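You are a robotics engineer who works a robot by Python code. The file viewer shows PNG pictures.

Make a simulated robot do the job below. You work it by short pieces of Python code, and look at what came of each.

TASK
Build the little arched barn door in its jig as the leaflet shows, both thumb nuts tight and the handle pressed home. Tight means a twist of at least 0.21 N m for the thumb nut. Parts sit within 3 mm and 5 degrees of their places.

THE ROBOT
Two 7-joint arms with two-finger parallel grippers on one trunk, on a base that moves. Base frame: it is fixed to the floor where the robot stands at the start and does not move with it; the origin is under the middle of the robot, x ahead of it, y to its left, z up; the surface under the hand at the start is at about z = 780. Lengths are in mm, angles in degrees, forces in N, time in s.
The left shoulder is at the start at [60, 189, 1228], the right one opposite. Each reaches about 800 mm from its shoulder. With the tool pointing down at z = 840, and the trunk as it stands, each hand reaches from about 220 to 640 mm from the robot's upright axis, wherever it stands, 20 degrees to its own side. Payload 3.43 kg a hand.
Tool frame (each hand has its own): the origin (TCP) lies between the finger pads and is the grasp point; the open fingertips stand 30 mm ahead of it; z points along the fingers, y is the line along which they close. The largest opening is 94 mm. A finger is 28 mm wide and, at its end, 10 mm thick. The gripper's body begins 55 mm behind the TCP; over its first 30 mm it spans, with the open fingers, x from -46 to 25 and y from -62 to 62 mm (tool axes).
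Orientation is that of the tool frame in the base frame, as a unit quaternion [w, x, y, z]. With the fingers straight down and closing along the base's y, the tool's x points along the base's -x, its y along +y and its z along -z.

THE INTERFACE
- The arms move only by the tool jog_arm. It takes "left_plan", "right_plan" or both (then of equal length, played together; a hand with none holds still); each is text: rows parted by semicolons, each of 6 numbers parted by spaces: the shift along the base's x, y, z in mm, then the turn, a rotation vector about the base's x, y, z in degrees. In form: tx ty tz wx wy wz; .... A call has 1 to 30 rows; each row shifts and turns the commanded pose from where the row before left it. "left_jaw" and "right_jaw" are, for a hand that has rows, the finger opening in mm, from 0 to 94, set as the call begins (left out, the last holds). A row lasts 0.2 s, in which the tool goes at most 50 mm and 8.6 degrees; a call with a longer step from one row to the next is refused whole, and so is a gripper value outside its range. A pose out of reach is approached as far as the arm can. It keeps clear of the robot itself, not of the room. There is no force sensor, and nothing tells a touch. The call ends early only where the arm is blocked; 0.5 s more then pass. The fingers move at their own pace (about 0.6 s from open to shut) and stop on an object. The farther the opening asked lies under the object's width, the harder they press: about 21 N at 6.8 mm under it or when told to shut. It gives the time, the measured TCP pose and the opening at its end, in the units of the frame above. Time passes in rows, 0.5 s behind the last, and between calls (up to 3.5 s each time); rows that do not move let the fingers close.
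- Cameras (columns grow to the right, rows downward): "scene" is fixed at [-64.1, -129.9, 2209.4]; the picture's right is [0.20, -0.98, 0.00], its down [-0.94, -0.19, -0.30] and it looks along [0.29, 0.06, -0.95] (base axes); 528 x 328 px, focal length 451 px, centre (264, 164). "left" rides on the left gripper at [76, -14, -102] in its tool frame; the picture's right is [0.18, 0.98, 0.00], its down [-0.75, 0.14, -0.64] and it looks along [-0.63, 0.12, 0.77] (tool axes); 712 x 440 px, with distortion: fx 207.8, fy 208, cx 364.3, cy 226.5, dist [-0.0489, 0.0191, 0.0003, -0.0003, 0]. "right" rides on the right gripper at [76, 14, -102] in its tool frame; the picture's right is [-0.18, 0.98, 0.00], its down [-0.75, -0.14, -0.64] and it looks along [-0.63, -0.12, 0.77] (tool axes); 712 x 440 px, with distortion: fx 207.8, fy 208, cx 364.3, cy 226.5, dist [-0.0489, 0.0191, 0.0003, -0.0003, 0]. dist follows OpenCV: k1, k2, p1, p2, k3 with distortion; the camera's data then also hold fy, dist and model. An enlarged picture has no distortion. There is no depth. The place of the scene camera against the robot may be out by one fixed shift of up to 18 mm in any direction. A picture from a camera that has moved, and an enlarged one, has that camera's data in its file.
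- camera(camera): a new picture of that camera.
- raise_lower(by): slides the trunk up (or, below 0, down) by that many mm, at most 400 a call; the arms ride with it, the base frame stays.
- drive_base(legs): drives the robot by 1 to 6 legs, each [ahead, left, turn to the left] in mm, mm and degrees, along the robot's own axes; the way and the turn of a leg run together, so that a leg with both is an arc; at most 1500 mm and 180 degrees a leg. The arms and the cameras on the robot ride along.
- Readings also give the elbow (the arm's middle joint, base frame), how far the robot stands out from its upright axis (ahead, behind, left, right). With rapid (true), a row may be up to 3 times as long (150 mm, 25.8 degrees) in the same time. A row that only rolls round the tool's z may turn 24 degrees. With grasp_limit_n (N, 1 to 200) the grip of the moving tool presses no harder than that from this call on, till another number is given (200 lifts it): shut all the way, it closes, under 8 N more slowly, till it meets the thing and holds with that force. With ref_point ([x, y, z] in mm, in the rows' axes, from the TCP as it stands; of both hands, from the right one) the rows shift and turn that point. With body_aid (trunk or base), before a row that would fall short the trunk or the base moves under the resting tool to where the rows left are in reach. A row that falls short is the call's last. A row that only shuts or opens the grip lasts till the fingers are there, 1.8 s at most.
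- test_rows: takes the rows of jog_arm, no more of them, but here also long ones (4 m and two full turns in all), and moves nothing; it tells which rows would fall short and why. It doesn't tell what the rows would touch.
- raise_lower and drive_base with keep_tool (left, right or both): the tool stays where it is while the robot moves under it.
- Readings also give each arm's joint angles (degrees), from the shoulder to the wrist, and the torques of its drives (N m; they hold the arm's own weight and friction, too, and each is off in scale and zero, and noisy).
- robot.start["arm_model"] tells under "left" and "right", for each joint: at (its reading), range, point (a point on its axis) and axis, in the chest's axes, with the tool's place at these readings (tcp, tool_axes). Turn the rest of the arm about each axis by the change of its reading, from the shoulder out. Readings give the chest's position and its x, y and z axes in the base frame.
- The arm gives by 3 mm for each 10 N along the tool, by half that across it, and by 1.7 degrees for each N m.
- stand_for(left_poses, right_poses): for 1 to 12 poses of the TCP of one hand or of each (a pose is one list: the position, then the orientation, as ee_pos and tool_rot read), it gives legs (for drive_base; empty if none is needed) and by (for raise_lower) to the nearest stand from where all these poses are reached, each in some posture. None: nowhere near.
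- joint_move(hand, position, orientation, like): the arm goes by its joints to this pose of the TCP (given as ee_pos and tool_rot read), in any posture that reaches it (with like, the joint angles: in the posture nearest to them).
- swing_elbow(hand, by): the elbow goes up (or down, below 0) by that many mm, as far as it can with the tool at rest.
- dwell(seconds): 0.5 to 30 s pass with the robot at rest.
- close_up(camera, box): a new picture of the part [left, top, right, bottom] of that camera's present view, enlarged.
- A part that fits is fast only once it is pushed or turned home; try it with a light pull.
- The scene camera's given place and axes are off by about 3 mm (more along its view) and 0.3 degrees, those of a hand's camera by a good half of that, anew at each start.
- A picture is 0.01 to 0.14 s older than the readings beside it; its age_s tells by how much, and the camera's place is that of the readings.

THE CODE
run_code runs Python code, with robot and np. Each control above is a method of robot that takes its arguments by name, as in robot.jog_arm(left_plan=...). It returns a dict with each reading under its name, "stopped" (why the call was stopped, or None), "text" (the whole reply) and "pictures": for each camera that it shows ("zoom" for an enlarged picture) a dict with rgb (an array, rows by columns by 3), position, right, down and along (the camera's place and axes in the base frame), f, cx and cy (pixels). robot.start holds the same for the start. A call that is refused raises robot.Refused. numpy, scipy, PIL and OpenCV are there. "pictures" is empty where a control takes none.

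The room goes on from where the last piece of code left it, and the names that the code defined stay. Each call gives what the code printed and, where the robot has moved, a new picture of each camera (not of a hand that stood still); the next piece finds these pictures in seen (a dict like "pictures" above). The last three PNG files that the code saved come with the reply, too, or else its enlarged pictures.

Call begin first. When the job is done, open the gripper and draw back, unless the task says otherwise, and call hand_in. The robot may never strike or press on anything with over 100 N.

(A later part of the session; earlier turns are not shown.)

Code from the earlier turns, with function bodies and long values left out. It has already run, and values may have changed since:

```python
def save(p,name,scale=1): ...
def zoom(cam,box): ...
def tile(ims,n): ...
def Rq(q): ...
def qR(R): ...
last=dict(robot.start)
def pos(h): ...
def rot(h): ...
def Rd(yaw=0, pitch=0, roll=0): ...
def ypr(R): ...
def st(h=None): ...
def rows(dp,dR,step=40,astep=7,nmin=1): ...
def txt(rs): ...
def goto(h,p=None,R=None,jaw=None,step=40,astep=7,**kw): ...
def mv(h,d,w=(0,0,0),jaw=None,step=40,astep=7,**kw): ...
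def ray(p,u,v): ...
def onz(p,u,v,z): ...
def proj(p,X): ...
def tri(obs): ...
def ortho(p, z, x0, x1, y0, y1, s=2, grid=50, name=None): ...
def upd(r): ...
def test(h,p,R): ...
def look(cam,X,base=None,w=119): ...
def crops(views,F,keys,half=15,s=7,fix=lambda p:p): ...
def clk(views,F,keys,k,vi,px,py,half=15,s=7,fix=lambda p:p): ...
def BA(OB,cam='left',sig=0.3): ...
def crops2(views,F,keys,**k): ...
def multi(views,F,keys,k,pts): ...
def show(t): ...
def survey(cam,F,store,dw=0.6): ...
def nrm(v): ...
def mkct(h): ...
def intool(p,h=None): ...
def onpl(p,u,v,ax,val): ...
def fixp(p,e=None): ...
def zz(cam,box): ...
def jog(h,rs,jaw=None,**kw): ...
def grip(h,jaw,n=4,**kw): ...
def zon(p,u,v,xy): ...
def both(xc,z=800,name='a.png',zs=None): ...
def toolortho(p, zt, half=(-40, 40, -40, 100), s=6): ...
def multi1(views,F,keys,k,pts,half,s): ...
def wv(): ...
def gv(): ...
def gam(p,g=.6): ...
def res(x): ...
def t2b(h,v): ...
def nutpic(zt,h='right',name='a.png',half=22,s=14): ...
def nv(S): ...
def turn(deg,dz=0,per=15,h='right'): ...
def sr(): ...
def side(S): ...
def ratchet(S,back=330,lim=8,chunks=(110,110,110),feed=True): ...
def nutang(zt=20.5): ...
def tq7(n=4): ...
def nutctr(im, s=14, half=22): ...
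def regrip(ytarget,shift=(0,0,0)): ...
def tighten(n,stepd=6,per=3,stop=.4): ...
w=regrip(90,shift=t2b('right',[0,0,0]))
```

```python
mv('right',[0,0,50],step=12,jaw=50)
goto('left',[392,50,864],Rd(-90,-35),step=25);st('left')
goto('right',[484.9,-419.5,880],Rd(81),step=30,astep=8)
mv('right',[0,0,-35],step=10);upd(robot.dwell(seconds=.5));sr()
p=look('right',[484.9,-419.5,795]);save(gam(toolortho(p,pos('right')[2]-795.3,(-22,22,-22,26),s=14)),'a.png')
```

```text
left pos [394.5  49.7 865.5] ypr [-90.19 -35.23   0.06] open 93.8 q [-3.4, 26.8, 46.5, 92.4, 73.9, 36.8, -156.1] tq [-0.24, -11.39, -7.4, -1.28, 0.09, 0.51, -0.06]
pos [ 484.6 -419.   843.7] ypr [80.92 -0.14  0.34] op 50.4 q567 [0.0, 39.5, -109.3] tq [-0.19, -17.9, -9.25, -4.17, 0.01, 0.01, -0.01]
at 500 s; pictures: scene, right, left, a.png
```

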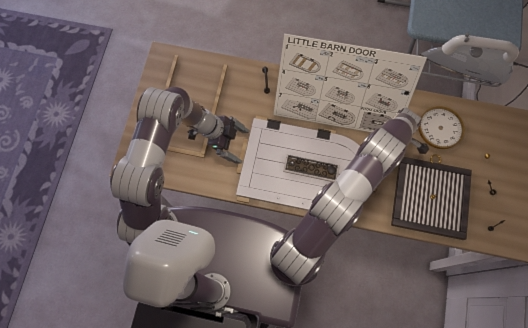

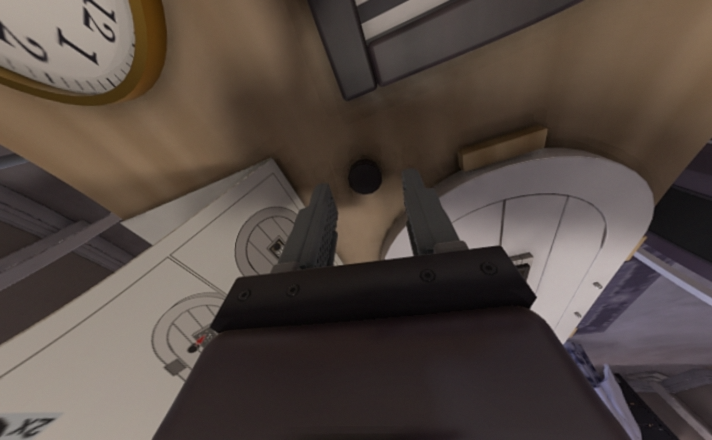

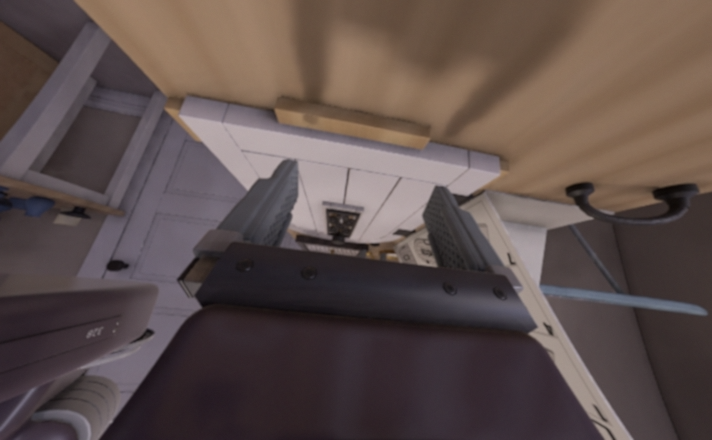

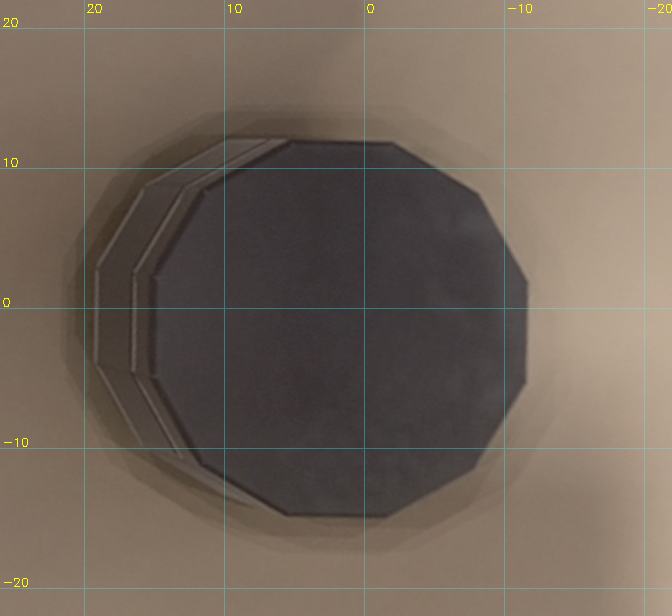

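```python
mv('right',t2b('right',[1.0,-1.7,0])+[0,0,-20],step=7);mv('right',[0,0,-8.2],step=3);upd(robot.dwell(seconds=.5));sr()
p=zz('right',[310,150,429,224]);save(gam(toolortho(p,21,(-22,22,-22,26),s=14)),'a.png')
```

```text
pos [ 485.7 -421.2  815.9] ypr [80.83 -0.05  0.41] op 50.4 q567 [0.0, 37.7, -109.4] tq [-0.26, -18.26, -9.12, -4.1, 0.01, 0.01, -0.02]
at 502 s; pictures: scene, right, a.png
```

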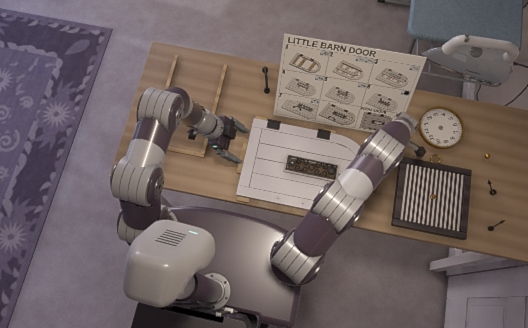

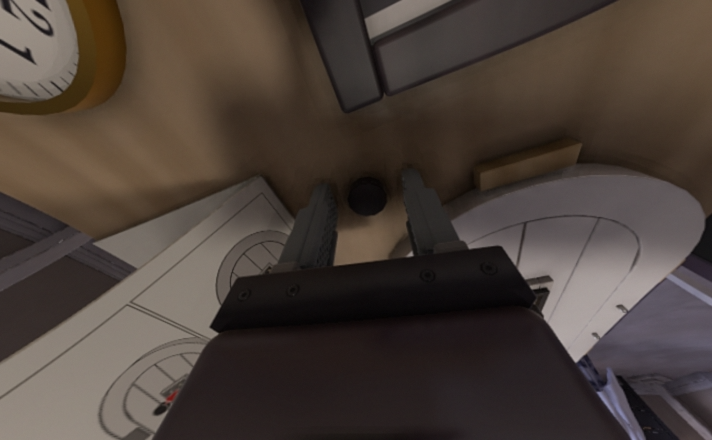

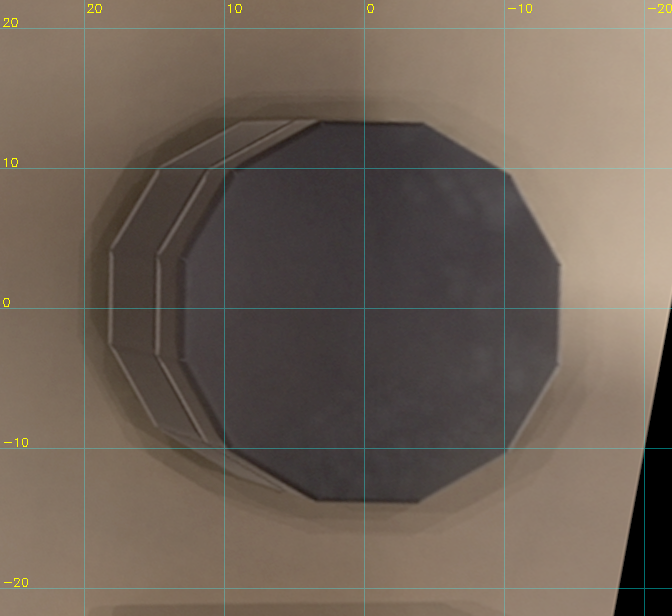

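```python
mv('right',t2b('right',[-0.4,-0.3,0]));grip('right',0,grasp_limit_n=200);sr()
mv('right',[0,0,30],step=8);mv('right',[0,0,50],step=15)
goto('right',[400,-250,895],Rd(130),step=25)
goto('right',[379.5,-132.5,893],Rd(170),step=25);upd(robot.dwell(seconds=.6));sr()
p=zz('right',[300,110,440,196]);a=gam(toolortho(p,pos('right')[2]-821.3,(-22,22,-22,26),s=14))
p=zz('right',[310,150,429,224]);save(np.hstack([a,gam(toolortho(p,21,(-22,22,-22,26),s=14))]),'a.png')
```

```text
pos [ 486.2 -419.3  814.3] ypr [80.92 -0.01 -0.16] op 27.2 q567 [0.0, 37.0, -109.2] tq [-0.27, -17.8, -9.04, -3.95, 0.05, -0.01, -0.04]
pos [ 381.4 -130.4  891.8] ypr [170.02   0.45  -0.15] op 27.2 q567 [-0.3, 19.7, -159.3] tq [-0.27, -12.01, -7.57, -2.9, 0.01, -0.03, -0.01]
at 511 s; pictures: scene, right, a.png
```

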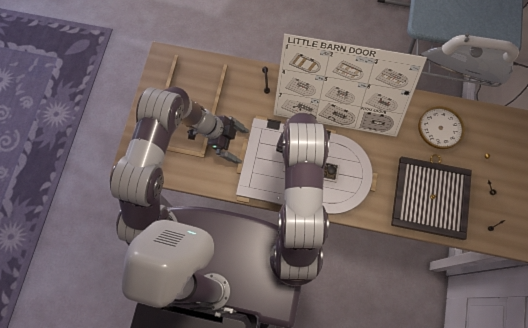

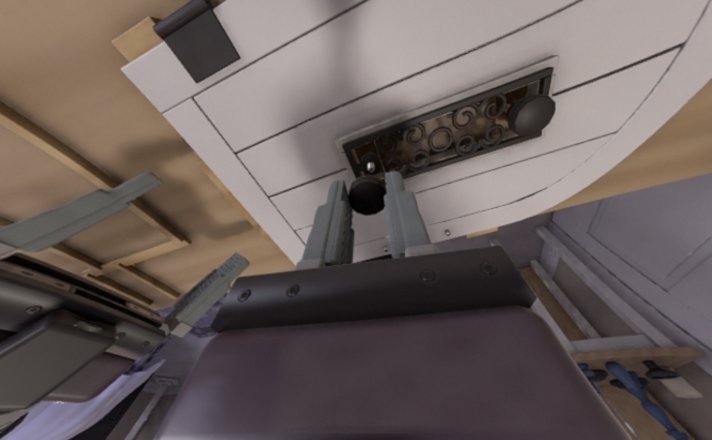

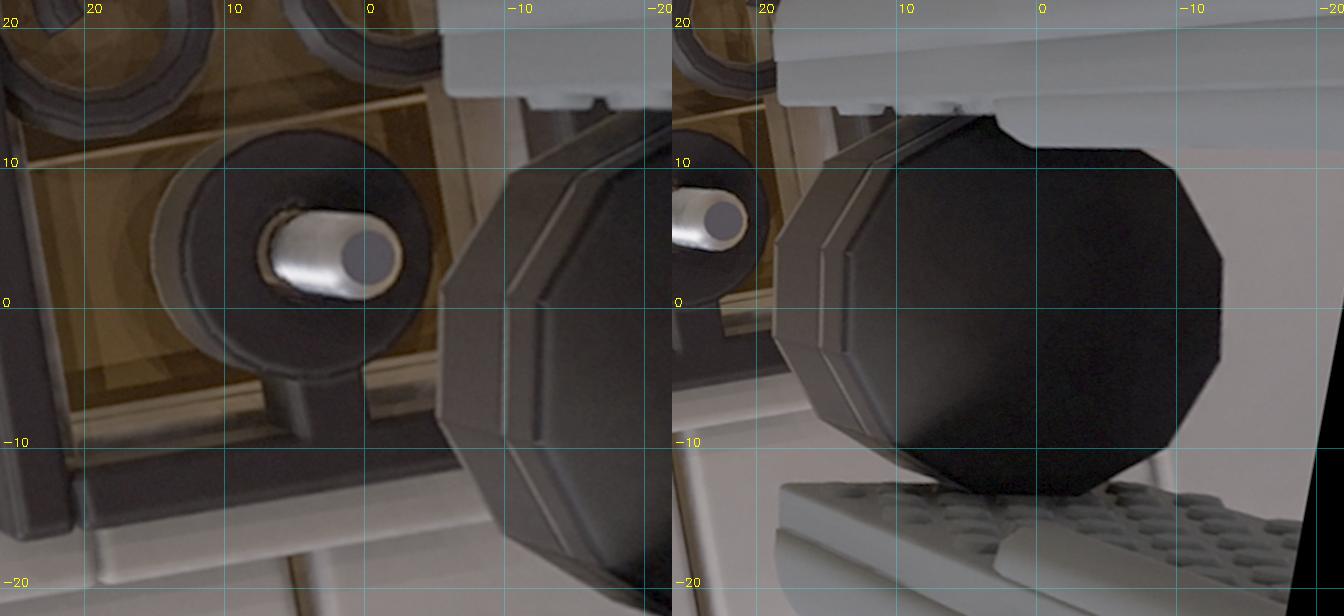

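```python
S1p=[378.8,-133]
mv('right',t2b('right',[0.2,3.5,0])+[0,0,-18],w=Rd(170).__mul__(rot('right').inv()).as_rotvec(degrees=True)*.7,step=7)
mv('right',[0,0,862-pos('right')[2]],step=4);upd(robot.dwell(seconds=.6));sr();p=nv(S1p)
```

```text
pos [ 379.3 -136.1  861. ] ypr [170.02  -0.11   0.01] op 27.2 q567 [-0.3, 16.1, -160.1] tq [-0.24, -12.35, -7.48, -2.44, 0.01, 0.0, -0.02]
at 514 s; pictures: scene, right, a.png
```

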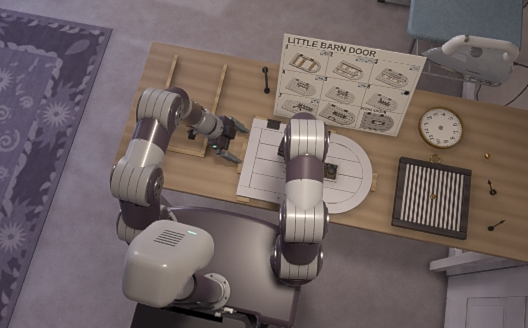

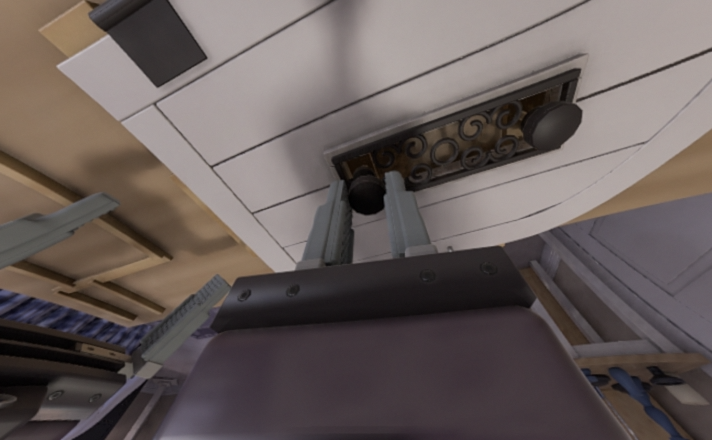

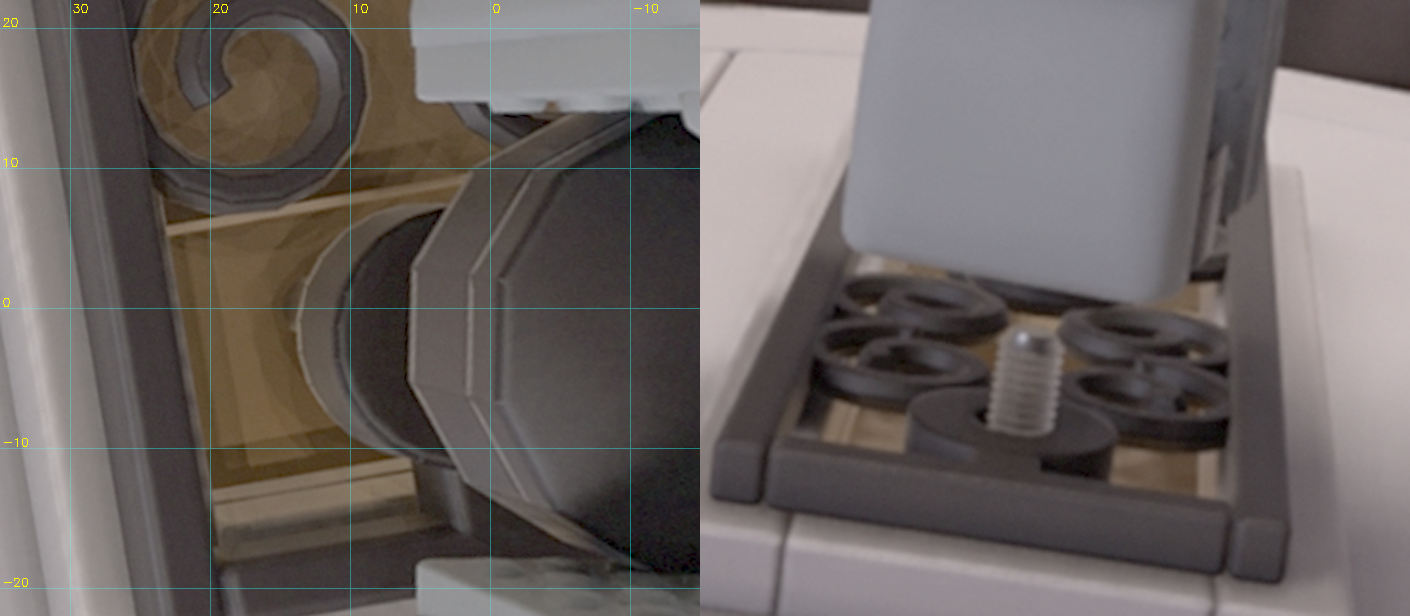

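```python
mv('right',t2b('right',[1.0,-1.9,0]));turn(-70,per=14);upd(robot.dwell(seconds=.6));sr();p=nv(S1p)
```

```text
pos [ 380.1 -133.4  861.2] ypr [100.14   0.07   0.09] op 27.2 q567 [0.1, 16.0, -90.4] tq [0.14, -12.84, -7.22, -2.3, 0.08, 0.0, 0.0]
at 516 s; pictures: scene, right, a.png
```

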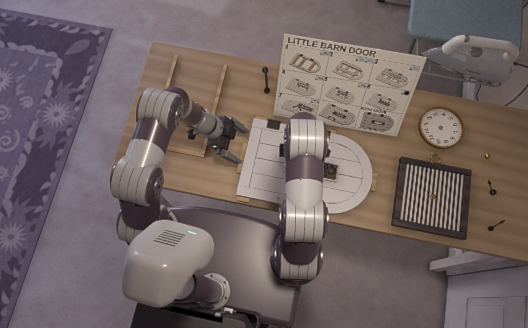

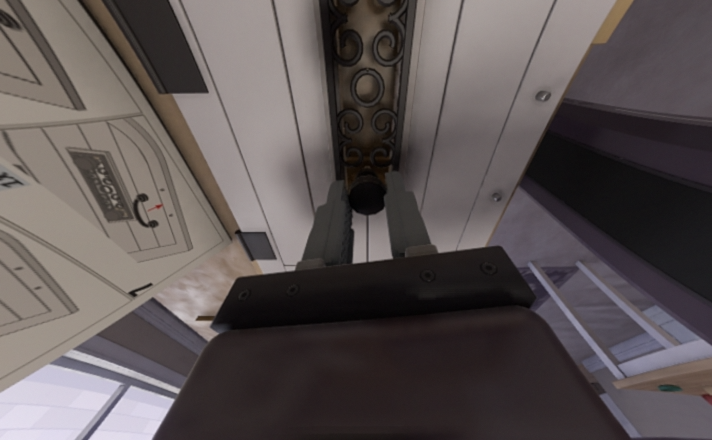

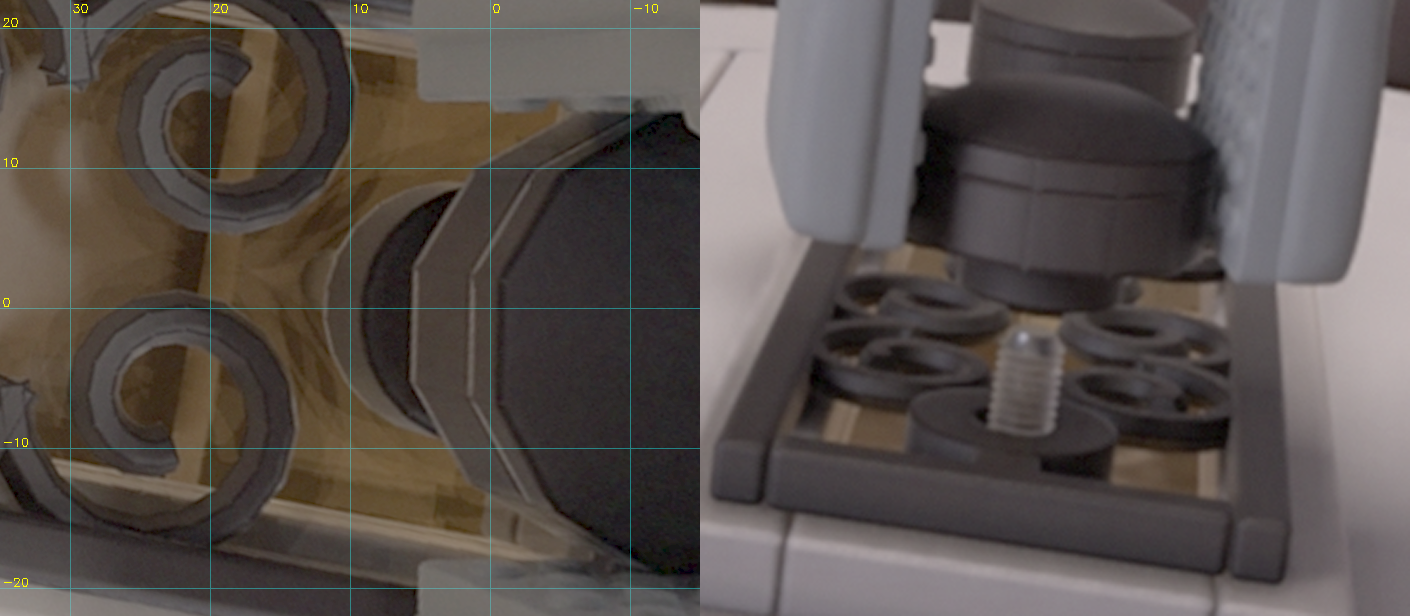

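```python
base2=last['right_joint torques'][1]
for i in range(4):
    mv('right',[0,0,-1.6],step=1.6);sr()
    if last['right_joint torques'][1]>base2+1.6: break
a=side(S1p)
turn(70,per=14);sr()
for i in range(5):
    if last['right_joint torques'][1]>base2+2.0: break
    mv('right',[0,0,-1.0],step=1.6);sr()
save(np.hstack([a,side(S1p)]),'a.png')
```

```text
pos [ 379.2 -135.1  858.7] ypr [100.23   0.06   0.25] op 27.2 q567 [0.1, 16.1, -90.6] tq [-0.21, -12.87, -7.32, -2.35, -0.01, -0.04, -0.01]
pos [ 380.1 -133.   858.3] ypr [100.23   0.06   0.25] op 27.2 q567 [0.0, 16.0, -90.5] tq [-0.16, -13.07, -7.37, -2.26, 0.07, -0.07, -0.06]
pos [ 380.1 -133.5  856.6] ypr [100.23   0.06   0.25] op 27.2 q567 [0.1, 15.7, -90.5] tq [-0.19, -12.69, -7.31, -2.34, -0.02, -0.04, 0.01]
pos [ 380.4 -133.5  854.3] ypr [100.23  -0.03   0.32] op 27.2 q567 [0.2, 15.5, -90.7] tq [-0.16, -13.16, -7.4, -2.3, -0.04, -0.15, 0.0]
pos [ 379.4 -133.7  855.4] ypr [170.02  -0.08   0.35] op 27.2 q567 [-0.4, 15.2, -159.7] tq [0.29, -13.05, -7.15, -1.94, 0.04, 0.0, -0.05]
pos [ 379.4 -133.7  855.4] ypr [169.79  -0.1    0.12] op 27.2 q567 [-0.3, 15.2, -159.7] tq [-0.02, -12.62, -7.29, -2.26, -0.03, 0.07, 0.02]
pos [ 378.8 -133.3  853.4] ypr [170.13  -0.23   0.02] op 27.2 q567 [-0.2, 15.1, -160.3] tq [0.03, -11.5, -6.89, -2.39, -0.12, -0.07, -0.08]
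pos [ 378.9 -133.2  853.3] ypr [170.13  -0.23   0.02] op 27.2 q567 [-0.2, 15.3, -160.2] tq [-0.47, -10.85, -6.87, -3.04, -0.06, -0.51, -0.01]
pos [ 378.8 -133.2  853.3] ypr [170.24  -0.11   0.01] op 27.2 q567 [-0.2, 15.3, -160.2] tq [-0.32, -10.35, -5.3, -1.67, -0.07, -0.31, 0.0]
at 522 s; pictures: scene, right, a.png
```

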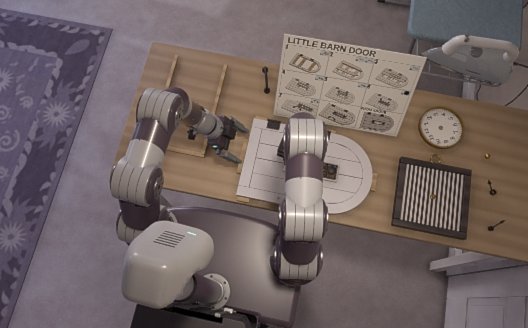

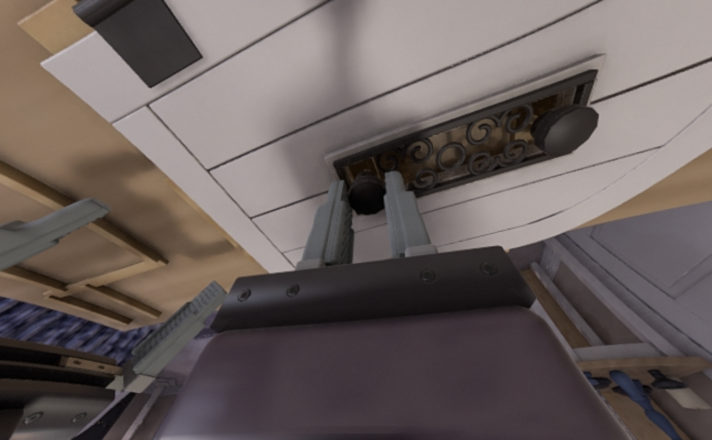

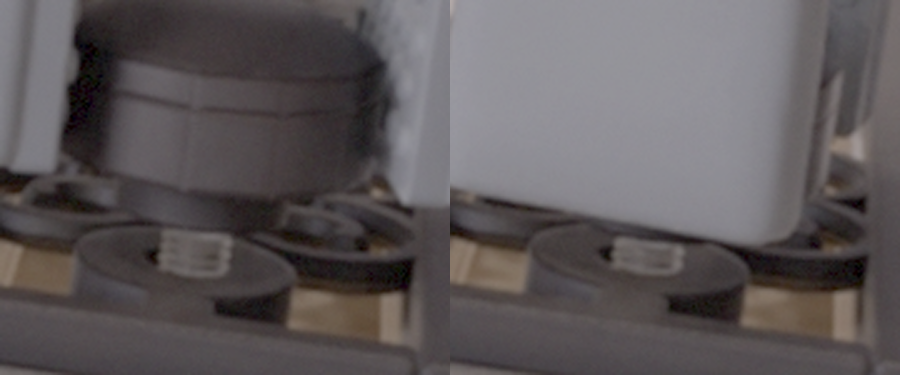

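```python
ims=[]
for i in range(5):
    turn(-66,dz=-.15 if i else 0,per=11);sr()
    if i in(0,3): ims.append(side(S1p))
    if abs(last['right_joint torques'][6])>.2: break
for k in range(2):
    grip('right',38,n=2)
    if k==0: mv('right',[0,0,1.0])
    turn(250,per=22);ims.append(side(S1p));turn(80,per=22)
    a,w,c,im=nutang();print('slip',a)
    grip('right',0,n=2);sr()
    for c in range(3):
        turn(-110,dz=-.3,per=14);sr()
        if abs(last['right_joint torques'][6])>.2: break
grip('right',38,n=2);turn(250,per=22);ims.append(side(S1p));turn(80,per=22);sr()
while len(ims)%3: ims.append(ims[-1]*0)
save(tile(ims,3),'a.png')
```

```text
pos [ 378.9 -133.2  853. ] ypr [104.13   0.23   0.11] op 27.2 q567 [-0.7, 15.2, -93.6] tq [-0.33, -10.35, -5.65, -1.83, 0.04, -0.12, -0.02]
pos [ 379.6 -133.2  853.9] ypr [38.43  0.32  0.11] op 27.2 q567 [0.0, 15.5, -28.5] tq [-0.29, -11.26, -7.16, -3.09, 0.01, -0.45, -0.07]
pos [ 379.6 -133.4  853.6] ypr [-27.54   0.11  -0.03] op 27.2 q567 [0.2, 15.2, 37.1] tq [-0.24, -11.88, -7.5, -3.4, -0.04, -0.37, 0.0]
pos [ 380.  -134.2  852.5] ypr [-93.81   0.     0.  ] op 27.2 q567 [-0.2, 14.8, 103.8] tq [-0.17, -11.41, -6.83, -2.41, 0.03, 0.01, 0.01]
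pos [ 379.9 -134.   852.3] ypr [-159.83    0.07    0.25] op 27.2 q567 [-1.0, 14.7, 170.8] tq [-0.24, -11.51, -6.34, -2.23, -0.01, 0.05, -0.06]
slip 0.45281756
pos [ 379.7 -134.5  851.4] ypr [170.13   0.02   0.23] op 26.6 q567 [-0.6, 15.3, -159.7] tq [-0.02, -12.37, -7.52, -2.57, -0.09, 0.03, 0.04]
pos [ 380.  -134.4  851.1] ypr [59.75 -0.17  0.3 ] op 26.6 q567 [0.9, 14.9, -51.1] tq [-0.08, -11.3, -6.36, -1.66, 0.02, 0.1, 0.04]
pos [ 380.1 -134.8  850.8] ypr [-49.9    0.15   0.06] op 26.6 q567 [0.2, 14.7, 59.5] tq [-0.12, -13.15, -8.63, -3.7, -0.11, -0.32, 0.01]
pos [ 379.7 -134.5  850.8] ypr [-160.08   -0.25    0.07] op 26.6 q567 [-0.4, 15.2, 170.2] tq [-0.2, -12.3, -8.0, -3.55, 0.05, -0.52, -0.01]
slip -0.04503845
pos [ 381.2 -134.1  850. ] ypr [170.24  -0.23   0.02] op 26.7 q567 [-0.3, 15.4, -160.1] tq [-0.21, -13.38, -8.37, -3.47, 0.05, -0.51, -0.04]
pos [ 380.  -133.6  850.5] ypr [60.    0.4   0.23] op 26.7 q567 [-0.7, 15.6, -49.5] tq [-1.18, -13.52, -8.9, -4.0, 0.14, -0.59, 0.04]
pos [ 379.2 -132.4  850.8] ypr [-49.9    0.26   0.01] op 26.7 q567 [1.2, 14.8, 58.5] tq [0.19, -13.54, -8.96, -4.12, -0.04, -0.62, 0.03]
pos [ 380.5 -133.1  851.3] ypr [-159.83    0.      0.  ] op 26.7 q567 [-0.5, 14.5, 170.2] tq [-0.02, -12.58, -7.64, -2.44, -0.08, 0.05, 0.03]
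pos [ 380.7 -133.6  851.1] ypr [170.36  -0.2    0.36] op 37.6 q567 [-0.7, 15.2, -159.7] tq [-0.27, -12.37, -7.28, -2.37, 0.08, -0.01, -0.01]
at 560 s; pictures: scene, right, a.png
```

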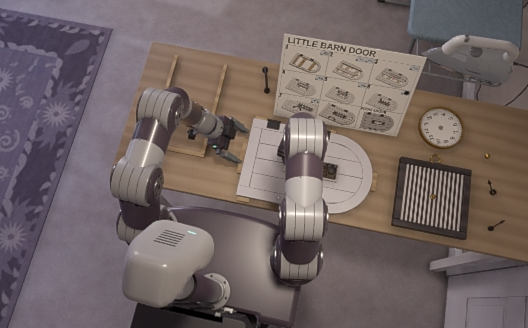

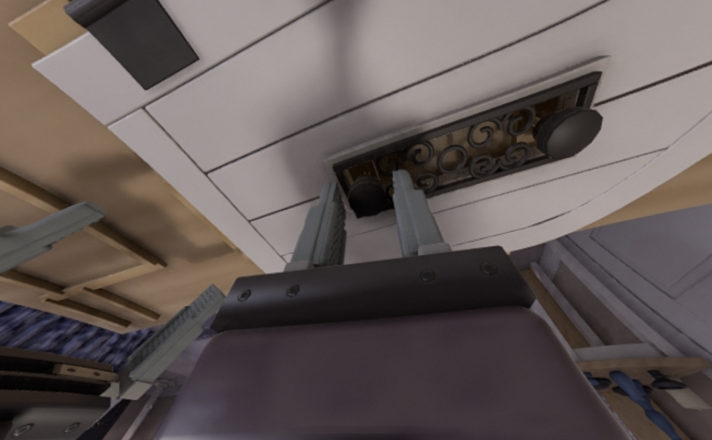

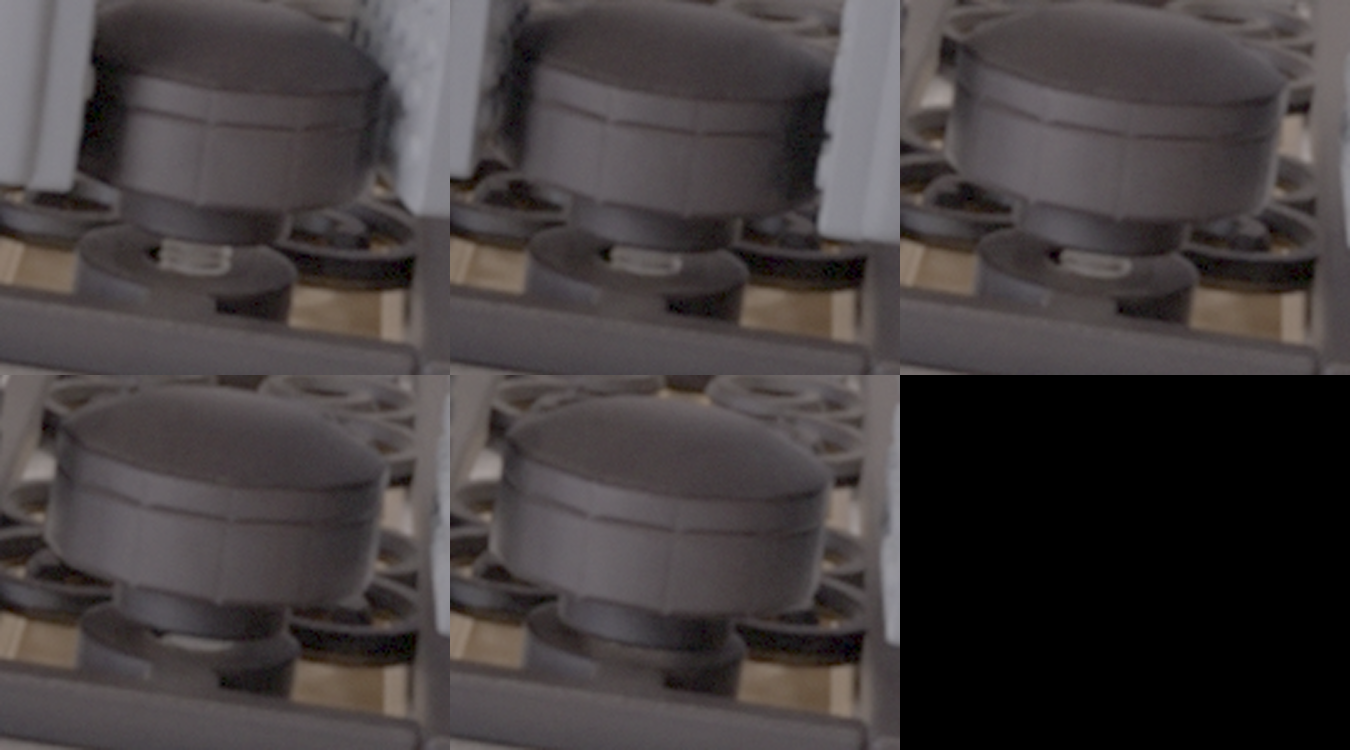

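```python
mv('right',[-0.8,0,-3],step=1.5);upd(robot.dwell(seconds=.5))
save(gam(toolortho(zz('right',[310,150,429,224]),20.5,(-24,24,-22,26),s=14)),'b.png')
grip('right',0,n=2);sr();mv('right',[0,0,-.4])
tighten(16,20,10)
```

```text
pos [ 378.4 -134.1  846.3] ypr [169.9   -0.32   0.26] op 27.3 q567 [-0.6, 14.6, -159.4] tq [-0.1, -11.84, -6.47, -1.76, 0.0, 0.07, -0.01]
yaw 149.9 op 27.3 slip -0.8 nutturn -20.1 tq [0.17, -12.09, -7.37, -2.79, 0.05, -0.25, 0.02] [ 378.4 -133.9  846.2]
yaw 129.9 op 27.3 slip -1.0 nutturn -39.8 tq [-0.17, -12.61, -7.02, -1.83, -0.03, 0.06, 0.02] [ 378.7 -133.6  846.2]
yaw 109.8 op 27.3 slip -0.7 nutturn -60.3 tq [-0.15, -11.15, -6.51, -1.74, 0.02, 0.31, 0.01] [ 379.2 -132.2  846.3]
yaw 90.2 op 27.3 slip -0.5 nutturn -80.1 tq [0.05, -11.53, -5.93, -0.82, 0.09, 0.55, 0.01] [ 379.5 -132.1  846.3]
yaw 70.0 op 27.3 slip -0.6 nutturn -100.1 tq [-0.09, -11.63, -6.14, -0.7, 0.11, 0.7, 0.03] [ 379.9 -133.4  847.3]
yaw 50.0 op 27.3 slip -1.0 nutturn -119.7 tq [-0.19, -10.72, -5.63, -0.76, 0.06, 0.68, -0.03] [ 380.2 -133.6  847.2]
yaw 30.3 op 27.3 slip -1.2 nutturn -139.3 tq [-1.06, -10.89, -4.49, 0.61, 0.09, 0.91, 0.03] [ 380.3 -133.8  847.2]
yaw 10.1 op 27.3 slip -1.2 nutturn -159.4 tq [-1.2, -11.28, -5.26, -0.45, 0.24, 0.52, -0.01] [ 381.2 -133.4  846.5]
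yaw -10.2 op 27.3 slip -1.6 nutturn -179.3 tq [-1.23, -11.49, -5.33, -0.5, 0.27, 0.53, 0.03] [ 381.1 -133.8  846.4]
yaw -30.0 op 27.3 slip -1.2 nutturn -199.6 tq [-1.2, -12.38, -6.05, -0.64, 0.13, 0.54, 0.05] [ 380.9 -133.9  846.4]
yaw -50.0 op 27.3 slip -1.5 nutturn -219.1 tq [-1.18, -12.44, -5.97, -0.68, 0.2, 0.57, -0.02] [ 380.5 -134.6  846.1]
yaw -70.2 op 27.3 slip -1.4 nutturn -239.5 tq [-1.17, -12.04, -6.08, -0.85, 0.14, 0.56, -0.03] [ 380.2 -134.7  846. ]
yaw -90.0 op 27.3 slip -1.6 nutturn -259.1 tq [-1.03, -12.42, -6.76, -1.68, 0.25, 0.27, -0.01] [ 380.  -134.6  846. ]
yaw -110.2 op 27.3 slip -1.5 nutturn -279.4 tq [-1.21, -12.05, -7.1, -1.88, 0.18, 0.2, -0.03] [ 379.  -133.3  848. ]
yaw -130.1 op 27.3 slip -1.6 nutturn -299.2 tq [-0.27, -12.77, -7.17, -2.07, -0.08, 0.18, -0.02] [ 378.8 -133.1  848. ]
yaw -149.9 op 27.3 slip -1.8 nutturn -318.8 tq [-0.14, -13.03, -8.59, -3.64, -0.08, -0.38, 0.0] [ 378.7 -132.9  847.9]
at 574 s; pictures: scene, right, b.png, a.png
```

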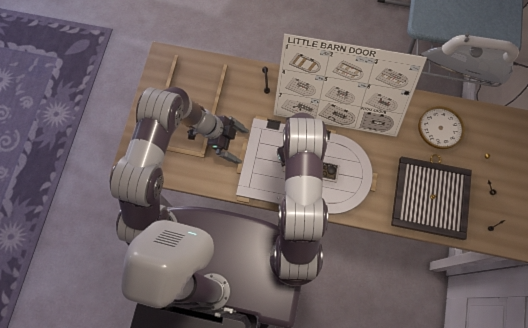

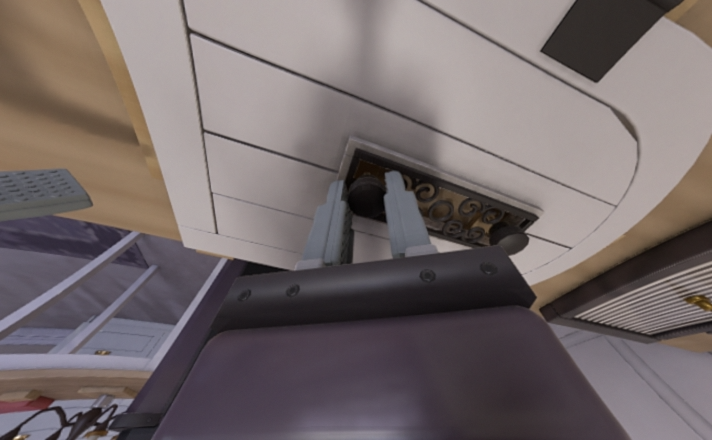

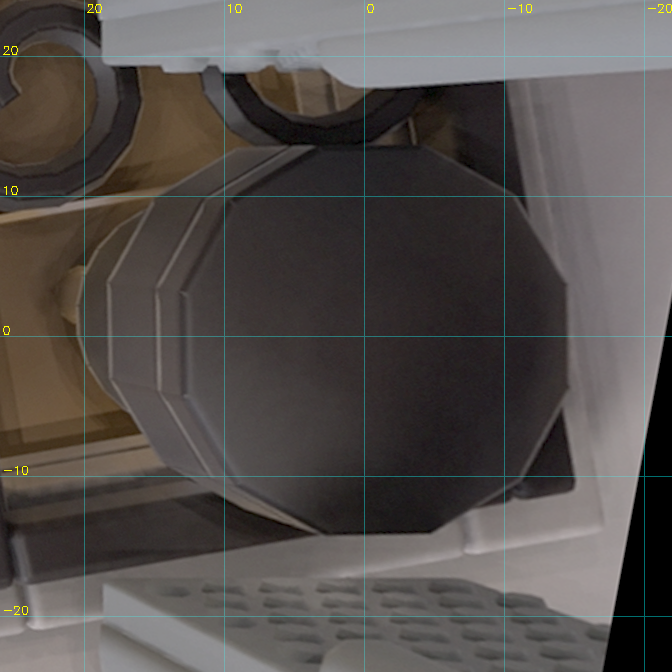

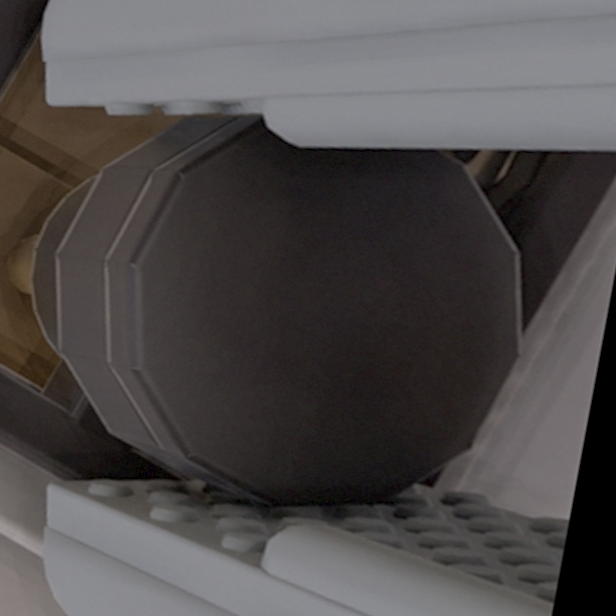

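```python
w=regrip(155,shift=[0.5,0,0]);save(side(S1p),'c.png');grip('right',0,n=2);sr()
tighten(24,10,10)
```

```text
pos [ 380.3 -132.5  846.2] ypr [151.51   0.08   0.33] op 38.1 q567 [-1.2, 14.3, -140.4] tq [-0.13, -12.19, -7.36, -2.4, 0.03, 0.03, -0.03]
pos [ 380.4 -132.5  846.3] ypr [151.51  -0.03   0.36] op 26.8 q567 [-1.1, 14.3, -140.5] tq [-0.11, -12.37, -7.15, -2.0, -0.01, 0.15, -0.04]
yaw 141.6 op 26.8 slip 0.4 nutturn -10.1 tq [-0.09, -12.34, -7.35, -2.31, -0.11, 0.24, -0.01] [ 380.4 -132.5  846.3]
yaw 131.7 op 26.8 slip 0.4 nutturn -19.9 tq [-1.06, -12.06, -7.33, -2.15, 0.1, 0.29, -0.03] [ 380.4 -132.5  846.3]
yaw 121.6 op 26.8 slip 0.4 nutturn -30.0 tq [-0.23, -12.49, -7.24, -2.18, 0.04, 0.08, 0.0] [ 380.5 -132.5  846.2]
yaw 111.6 op 26.8 slip 0.5 nutturn -40.1 tq [-0.1, -12.31, -7.37, -2.23, -0.12, 0.3, 0.0] [ 380.5 -132.5  846.2]
yaw 101.6 op 26.8 slip 0.2 nutturn -49.8 tq [0.02, -12.84, -7.3, -2.04, 0.1, 0.18, -0.02] [ 380.5 -132.6  846.2]
yaw 91.6 op 26.8 slip 0.5 nutturn -60.1 tq [-0.01, -12.89, -7.28, -1.94, 0.09, 0.1, -0.03] [ 380.5 -132.6  846.1]
yaw 81.3 op 26.8 slip 0.6 nutturn -70.5 tq [0.07, -12.39, -7.36, -2.13, 0.06, 0.2, -0.02] [ 380.5 -132.6  846.1]
yaw 71.4 op 26.8 slip 0.6 nutturn -80.4 tq [-0.08, -12.38, -7.23, -2.01, -0.04, 0.11, 0.02] [ 380.5 -132.6  846.1]
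yaw 61.6 op 26.8 slip 0.9 nutturn -90.6 tq [-0.04, -15.38, -8.6, -2.37, -0.03, 0.18, -0.03] [ 380.5 -132.6  846.1]
yaw 51.4 op 26.8 slip 0.6 nutturn -100.4 tq [0.18, -14.62, -8.95, -2.72, 0.01, 0.23, -0.01] [ 380.5 -132.6  846.1]
yaw 41.6 op 26.8 slip 0.3 nutturn -109.9 tq [0.17, -13.72, -8.26, -2.62, 0.06, 0.12, 0.07] [ 380.6 -132.7  846. ]
yaw 31.6 op 26.8 slip -0.2 nutturn -119.5 tq [0.16, -13.87, -8.1, -2.29, 0.14, 0.03, -0.01] [ 380.6 -132.7  846. ]
yaw 21.8 op 26.8 slip -0.6 nutturn -128.9 tq [0.22, -13.63, -8.07, -2.48, 0.13, 0.19, 0.07] [ 380.6 -132.7  846. ]
yaw 11.5 op 26.8 slip -0.7 nutturn -139.0 tq [0.09, -13.63, -8.15, -2.32, -0.02, 0.12, 0.09] [ 380.6 -132.8  846. ]
yaw 1.6 op 26.8 slip -0.5 nutturn -149.1 tq [0.13, -14.63, -8.16, -1.68, 0.03, 0.41, 0.06] [ 380.3 -132.9  846. ]
yaw -8.3 op 26.8 slip -0.9 nutturn -158.6 tq [0.27, -14.48, -8.84, -2.59, 0.16, 0.21, 0.07] [ 380.  -133.   846.1]
yaw -18.3 op 26.8 slip -2.4 nutturn -167.2 tq [-1.16, -14.56, -8.42, -2.55, 0.15, -0.16, 0.13] [ 379.4 -133.2  846.1]
yaw -28.0 op 26.8 slip -2.7 nutturn -176.6 tq [-1.08, -14.06, -8.55, -2.63, 0.24, -0.05, 0.12] [ 379.2 -133.   846.1]
yaw -38.2 op 26.8 slip -2.8 nutturn -186.6 tq [0.12, -14.34, -8.17, -2.62, 0.16, -0.08, 0.14] [ 379.2 -133.   846.1]
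yaw -48.0 op 26.8 slip -3.2 nutturn -196.0 tq [-0.84, -13.39, -8.34, -2.55, 0.25, 0.09, 0.12] [ 379.2 -132.9  846.1]
yaw -58.1 op 26.9 slip -8.1 nutturn -201.2 tq [-0.41, -13.66, -8.21, -2.71, 0.28, -0.03, 0.13] [ 380.  -133.   847.7]
yaw -68.1 op 26.8 slip -10.7 nutturn -208.7 tq [0.14, -14.2, -8.28, -2.42, 0.19, -0.09, 0.18] [ 380.2 -133.2  847.8]
yaw -77.9 op 26.8 slip -12.3 nutturn -216.8 tq [0.16, -14.17, -7.99, -2.34, 0.27, -0.03, 0.22] [ 380.4 -133.2  847.9]
yaw -88.2 op 26.8 slip -14.5 nutturn -225.0 tq [0.19, -13.61, -7.9, -2.48, 0.03, 0.02, 0.14] [ 380.3 -133.4  848. ]
at 594 s; pictures: scene, right, b.png, c.png, a.png
```

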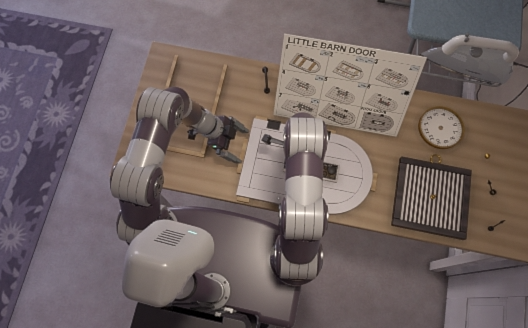

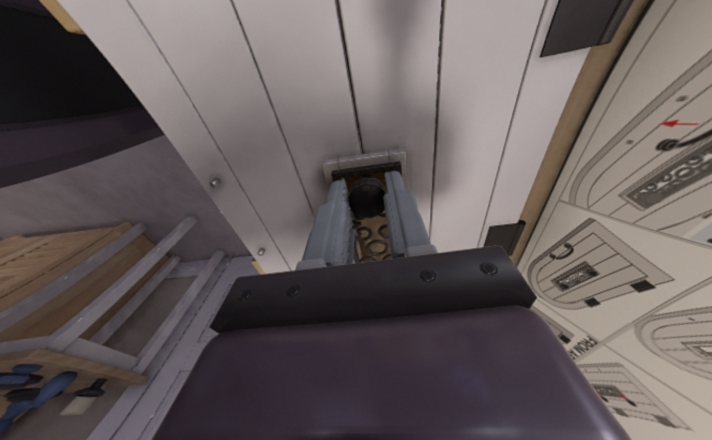

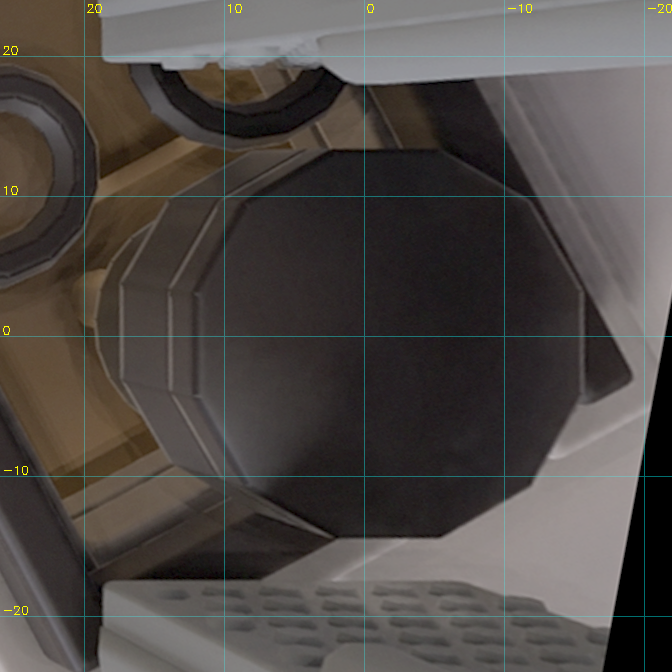

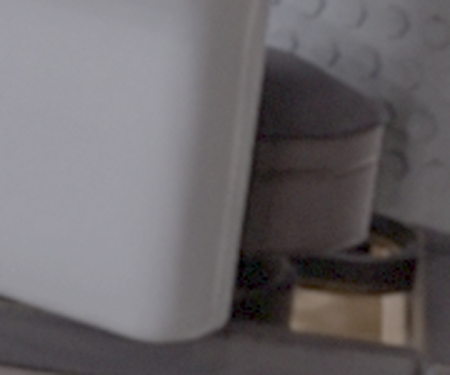

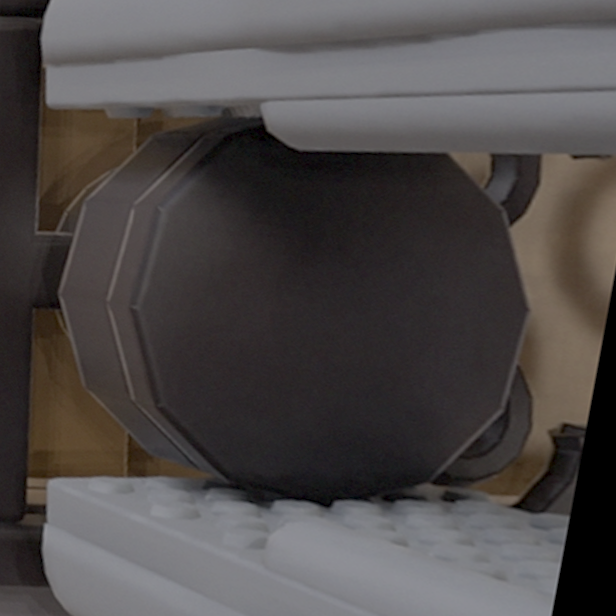

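```python
for k in range(2):
    w=regrip(140,shift=[-0.6,0,0.7] if k==0 else (0,0,0));grip('right',0,n=2);print('w',w)
    tighten(8,18,18)
```

```text
pos [ 378.4 -133.7  849.3] ypr [135.95  -0.23   0.34] op 38.0 q567 [0.2, 15.1, -126.5] tq [-0.05, -12.72, -7.33, -2.17, 0.03, 0.06, 0.01]
w 16.253709395041398
yaw 118.2 op 27.2 slip 14.1 nutturn -2.2 tq [-0.21, -12.5, -7.12, -1.92, 0.02, 0.22, 0.13] [ 378.4 -133.5  848.9]
yaw 100.3 op 26.7 slip -0.4 nutturn -5.5 tq [0.2, -12.79, -6.47, -1.1, 0.21, 0.37, 0.13] [ 378.5 -133.5  849. ]
yaw 82.5 op 27.1 slip -14.8 nutturn -8.9 tq [0.28, -10.46, -5.61, -0.52, 0.12, 0.78, 0.25] [ 378.7 -133.3  849.1]
yaw 64.4 op 27.1 slip 10.3 nutturn -22.1 tq [0.03, -10.75, -5.87, -0.81, 0.18, 0.66, 0.16] [ 378.8 -133.7  849. ]
yaw 45.9 op 27.1 slip -8.2 nutturn -22.1 tq [-1.2, -12.24, -6.97, -1.47, 0.3, 0.27, 0.04] [ 378.8 -134.   846.9]
yaw 28.2 op 27.1 slip 4.8 nutturn -22.8 tq [-0.79, -12.16, -6.43, -0.99, 0.31, 0.36, 0.23] [ 379.2 -133.5  846.9]
yaw 9.9 op 27.4 slip -13.9 nutturn -22.5 tq [-1.07, -12.15, -6.99, -1.65, 0.46, 0.25, 0.1] [ 379.  -133.5  847. ]
yaw -7.8 op 26.8 slip -0.1 nutturn -23.9 tq [-0.98, -12.49, -7.84, -3.02, 0.29, -0.15, 0.13] [ 378.5 -133.8  847.3]
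pos [ 379.8 -133.3  847.7] ypr [142.8    0.     0.36] op 38.0 q567 [-1.1, 14.8, -131.9] tq [-0.11, -11.88, -6.87, -2.14, 0.07, 0.0, 0.02]
w 22.39465910633723
yaw 125.2 op 26.8 slip 13.1 nutturn -0.3 tq [0.16, -12.54, -7.48, -2.49, 0.16, 0.11, 0.11] [ 379.5 -133.6  847.4]
yaw 107.1 op 27.1 slip -3.2 nutturn -2.2 tq [0.74, -12.86, -7.19, -1.85, 0.06, 0.14, 0.1] [ 379.4 -133.   847.5]
yaw 88.7 op 27.6 slip 8.4 nutturn -2.2 tq [-0.21, -12.83, -6.93, -1.55, 0.01, 0.1, 0.06] [ 379.6 -133.2  847.6]
yaw 70.9 op 26.7 slip -8.9 nutturn -2.7 tq [-0.01, -12.37, -6.12, -0.71, 0.24, 0.47, 0.18] [ 379.6 -133.5  847.7]
yaw 52.8 op 27.5 slip 4.4 nutturn -4.1 tq [-0.79, -11.9, -6.85, -1.8, 0.36, 0.3, 0.05] [ 379.9 -135.6  847.6]
yaw 34.9 op 27.2 slip -13.3 nutturn -4.2 tq [-0.34, -11.01, -5.79, -1.07, 0.12, 0.57, 0.07] [ 379.8 -135.5  847.3]
yaw 16.9 op 27.2 slip -1.4 nutturn -4.2 tq [-0.9, -11.75, -6.64, -1.46, 0.37, 0.36, 0.17] [ 379.7 -135.4  847.3]
yaw -1.1 op 27.2 slip 11.2 nutturn -4.8 tq [-0.04, -13.48, -9.1, -4.32, 0.08, -0.74, -0.05] [ 377.8 -135.5  846.9]
at 614 s; pictures: scene, right, b.png, a.png
```

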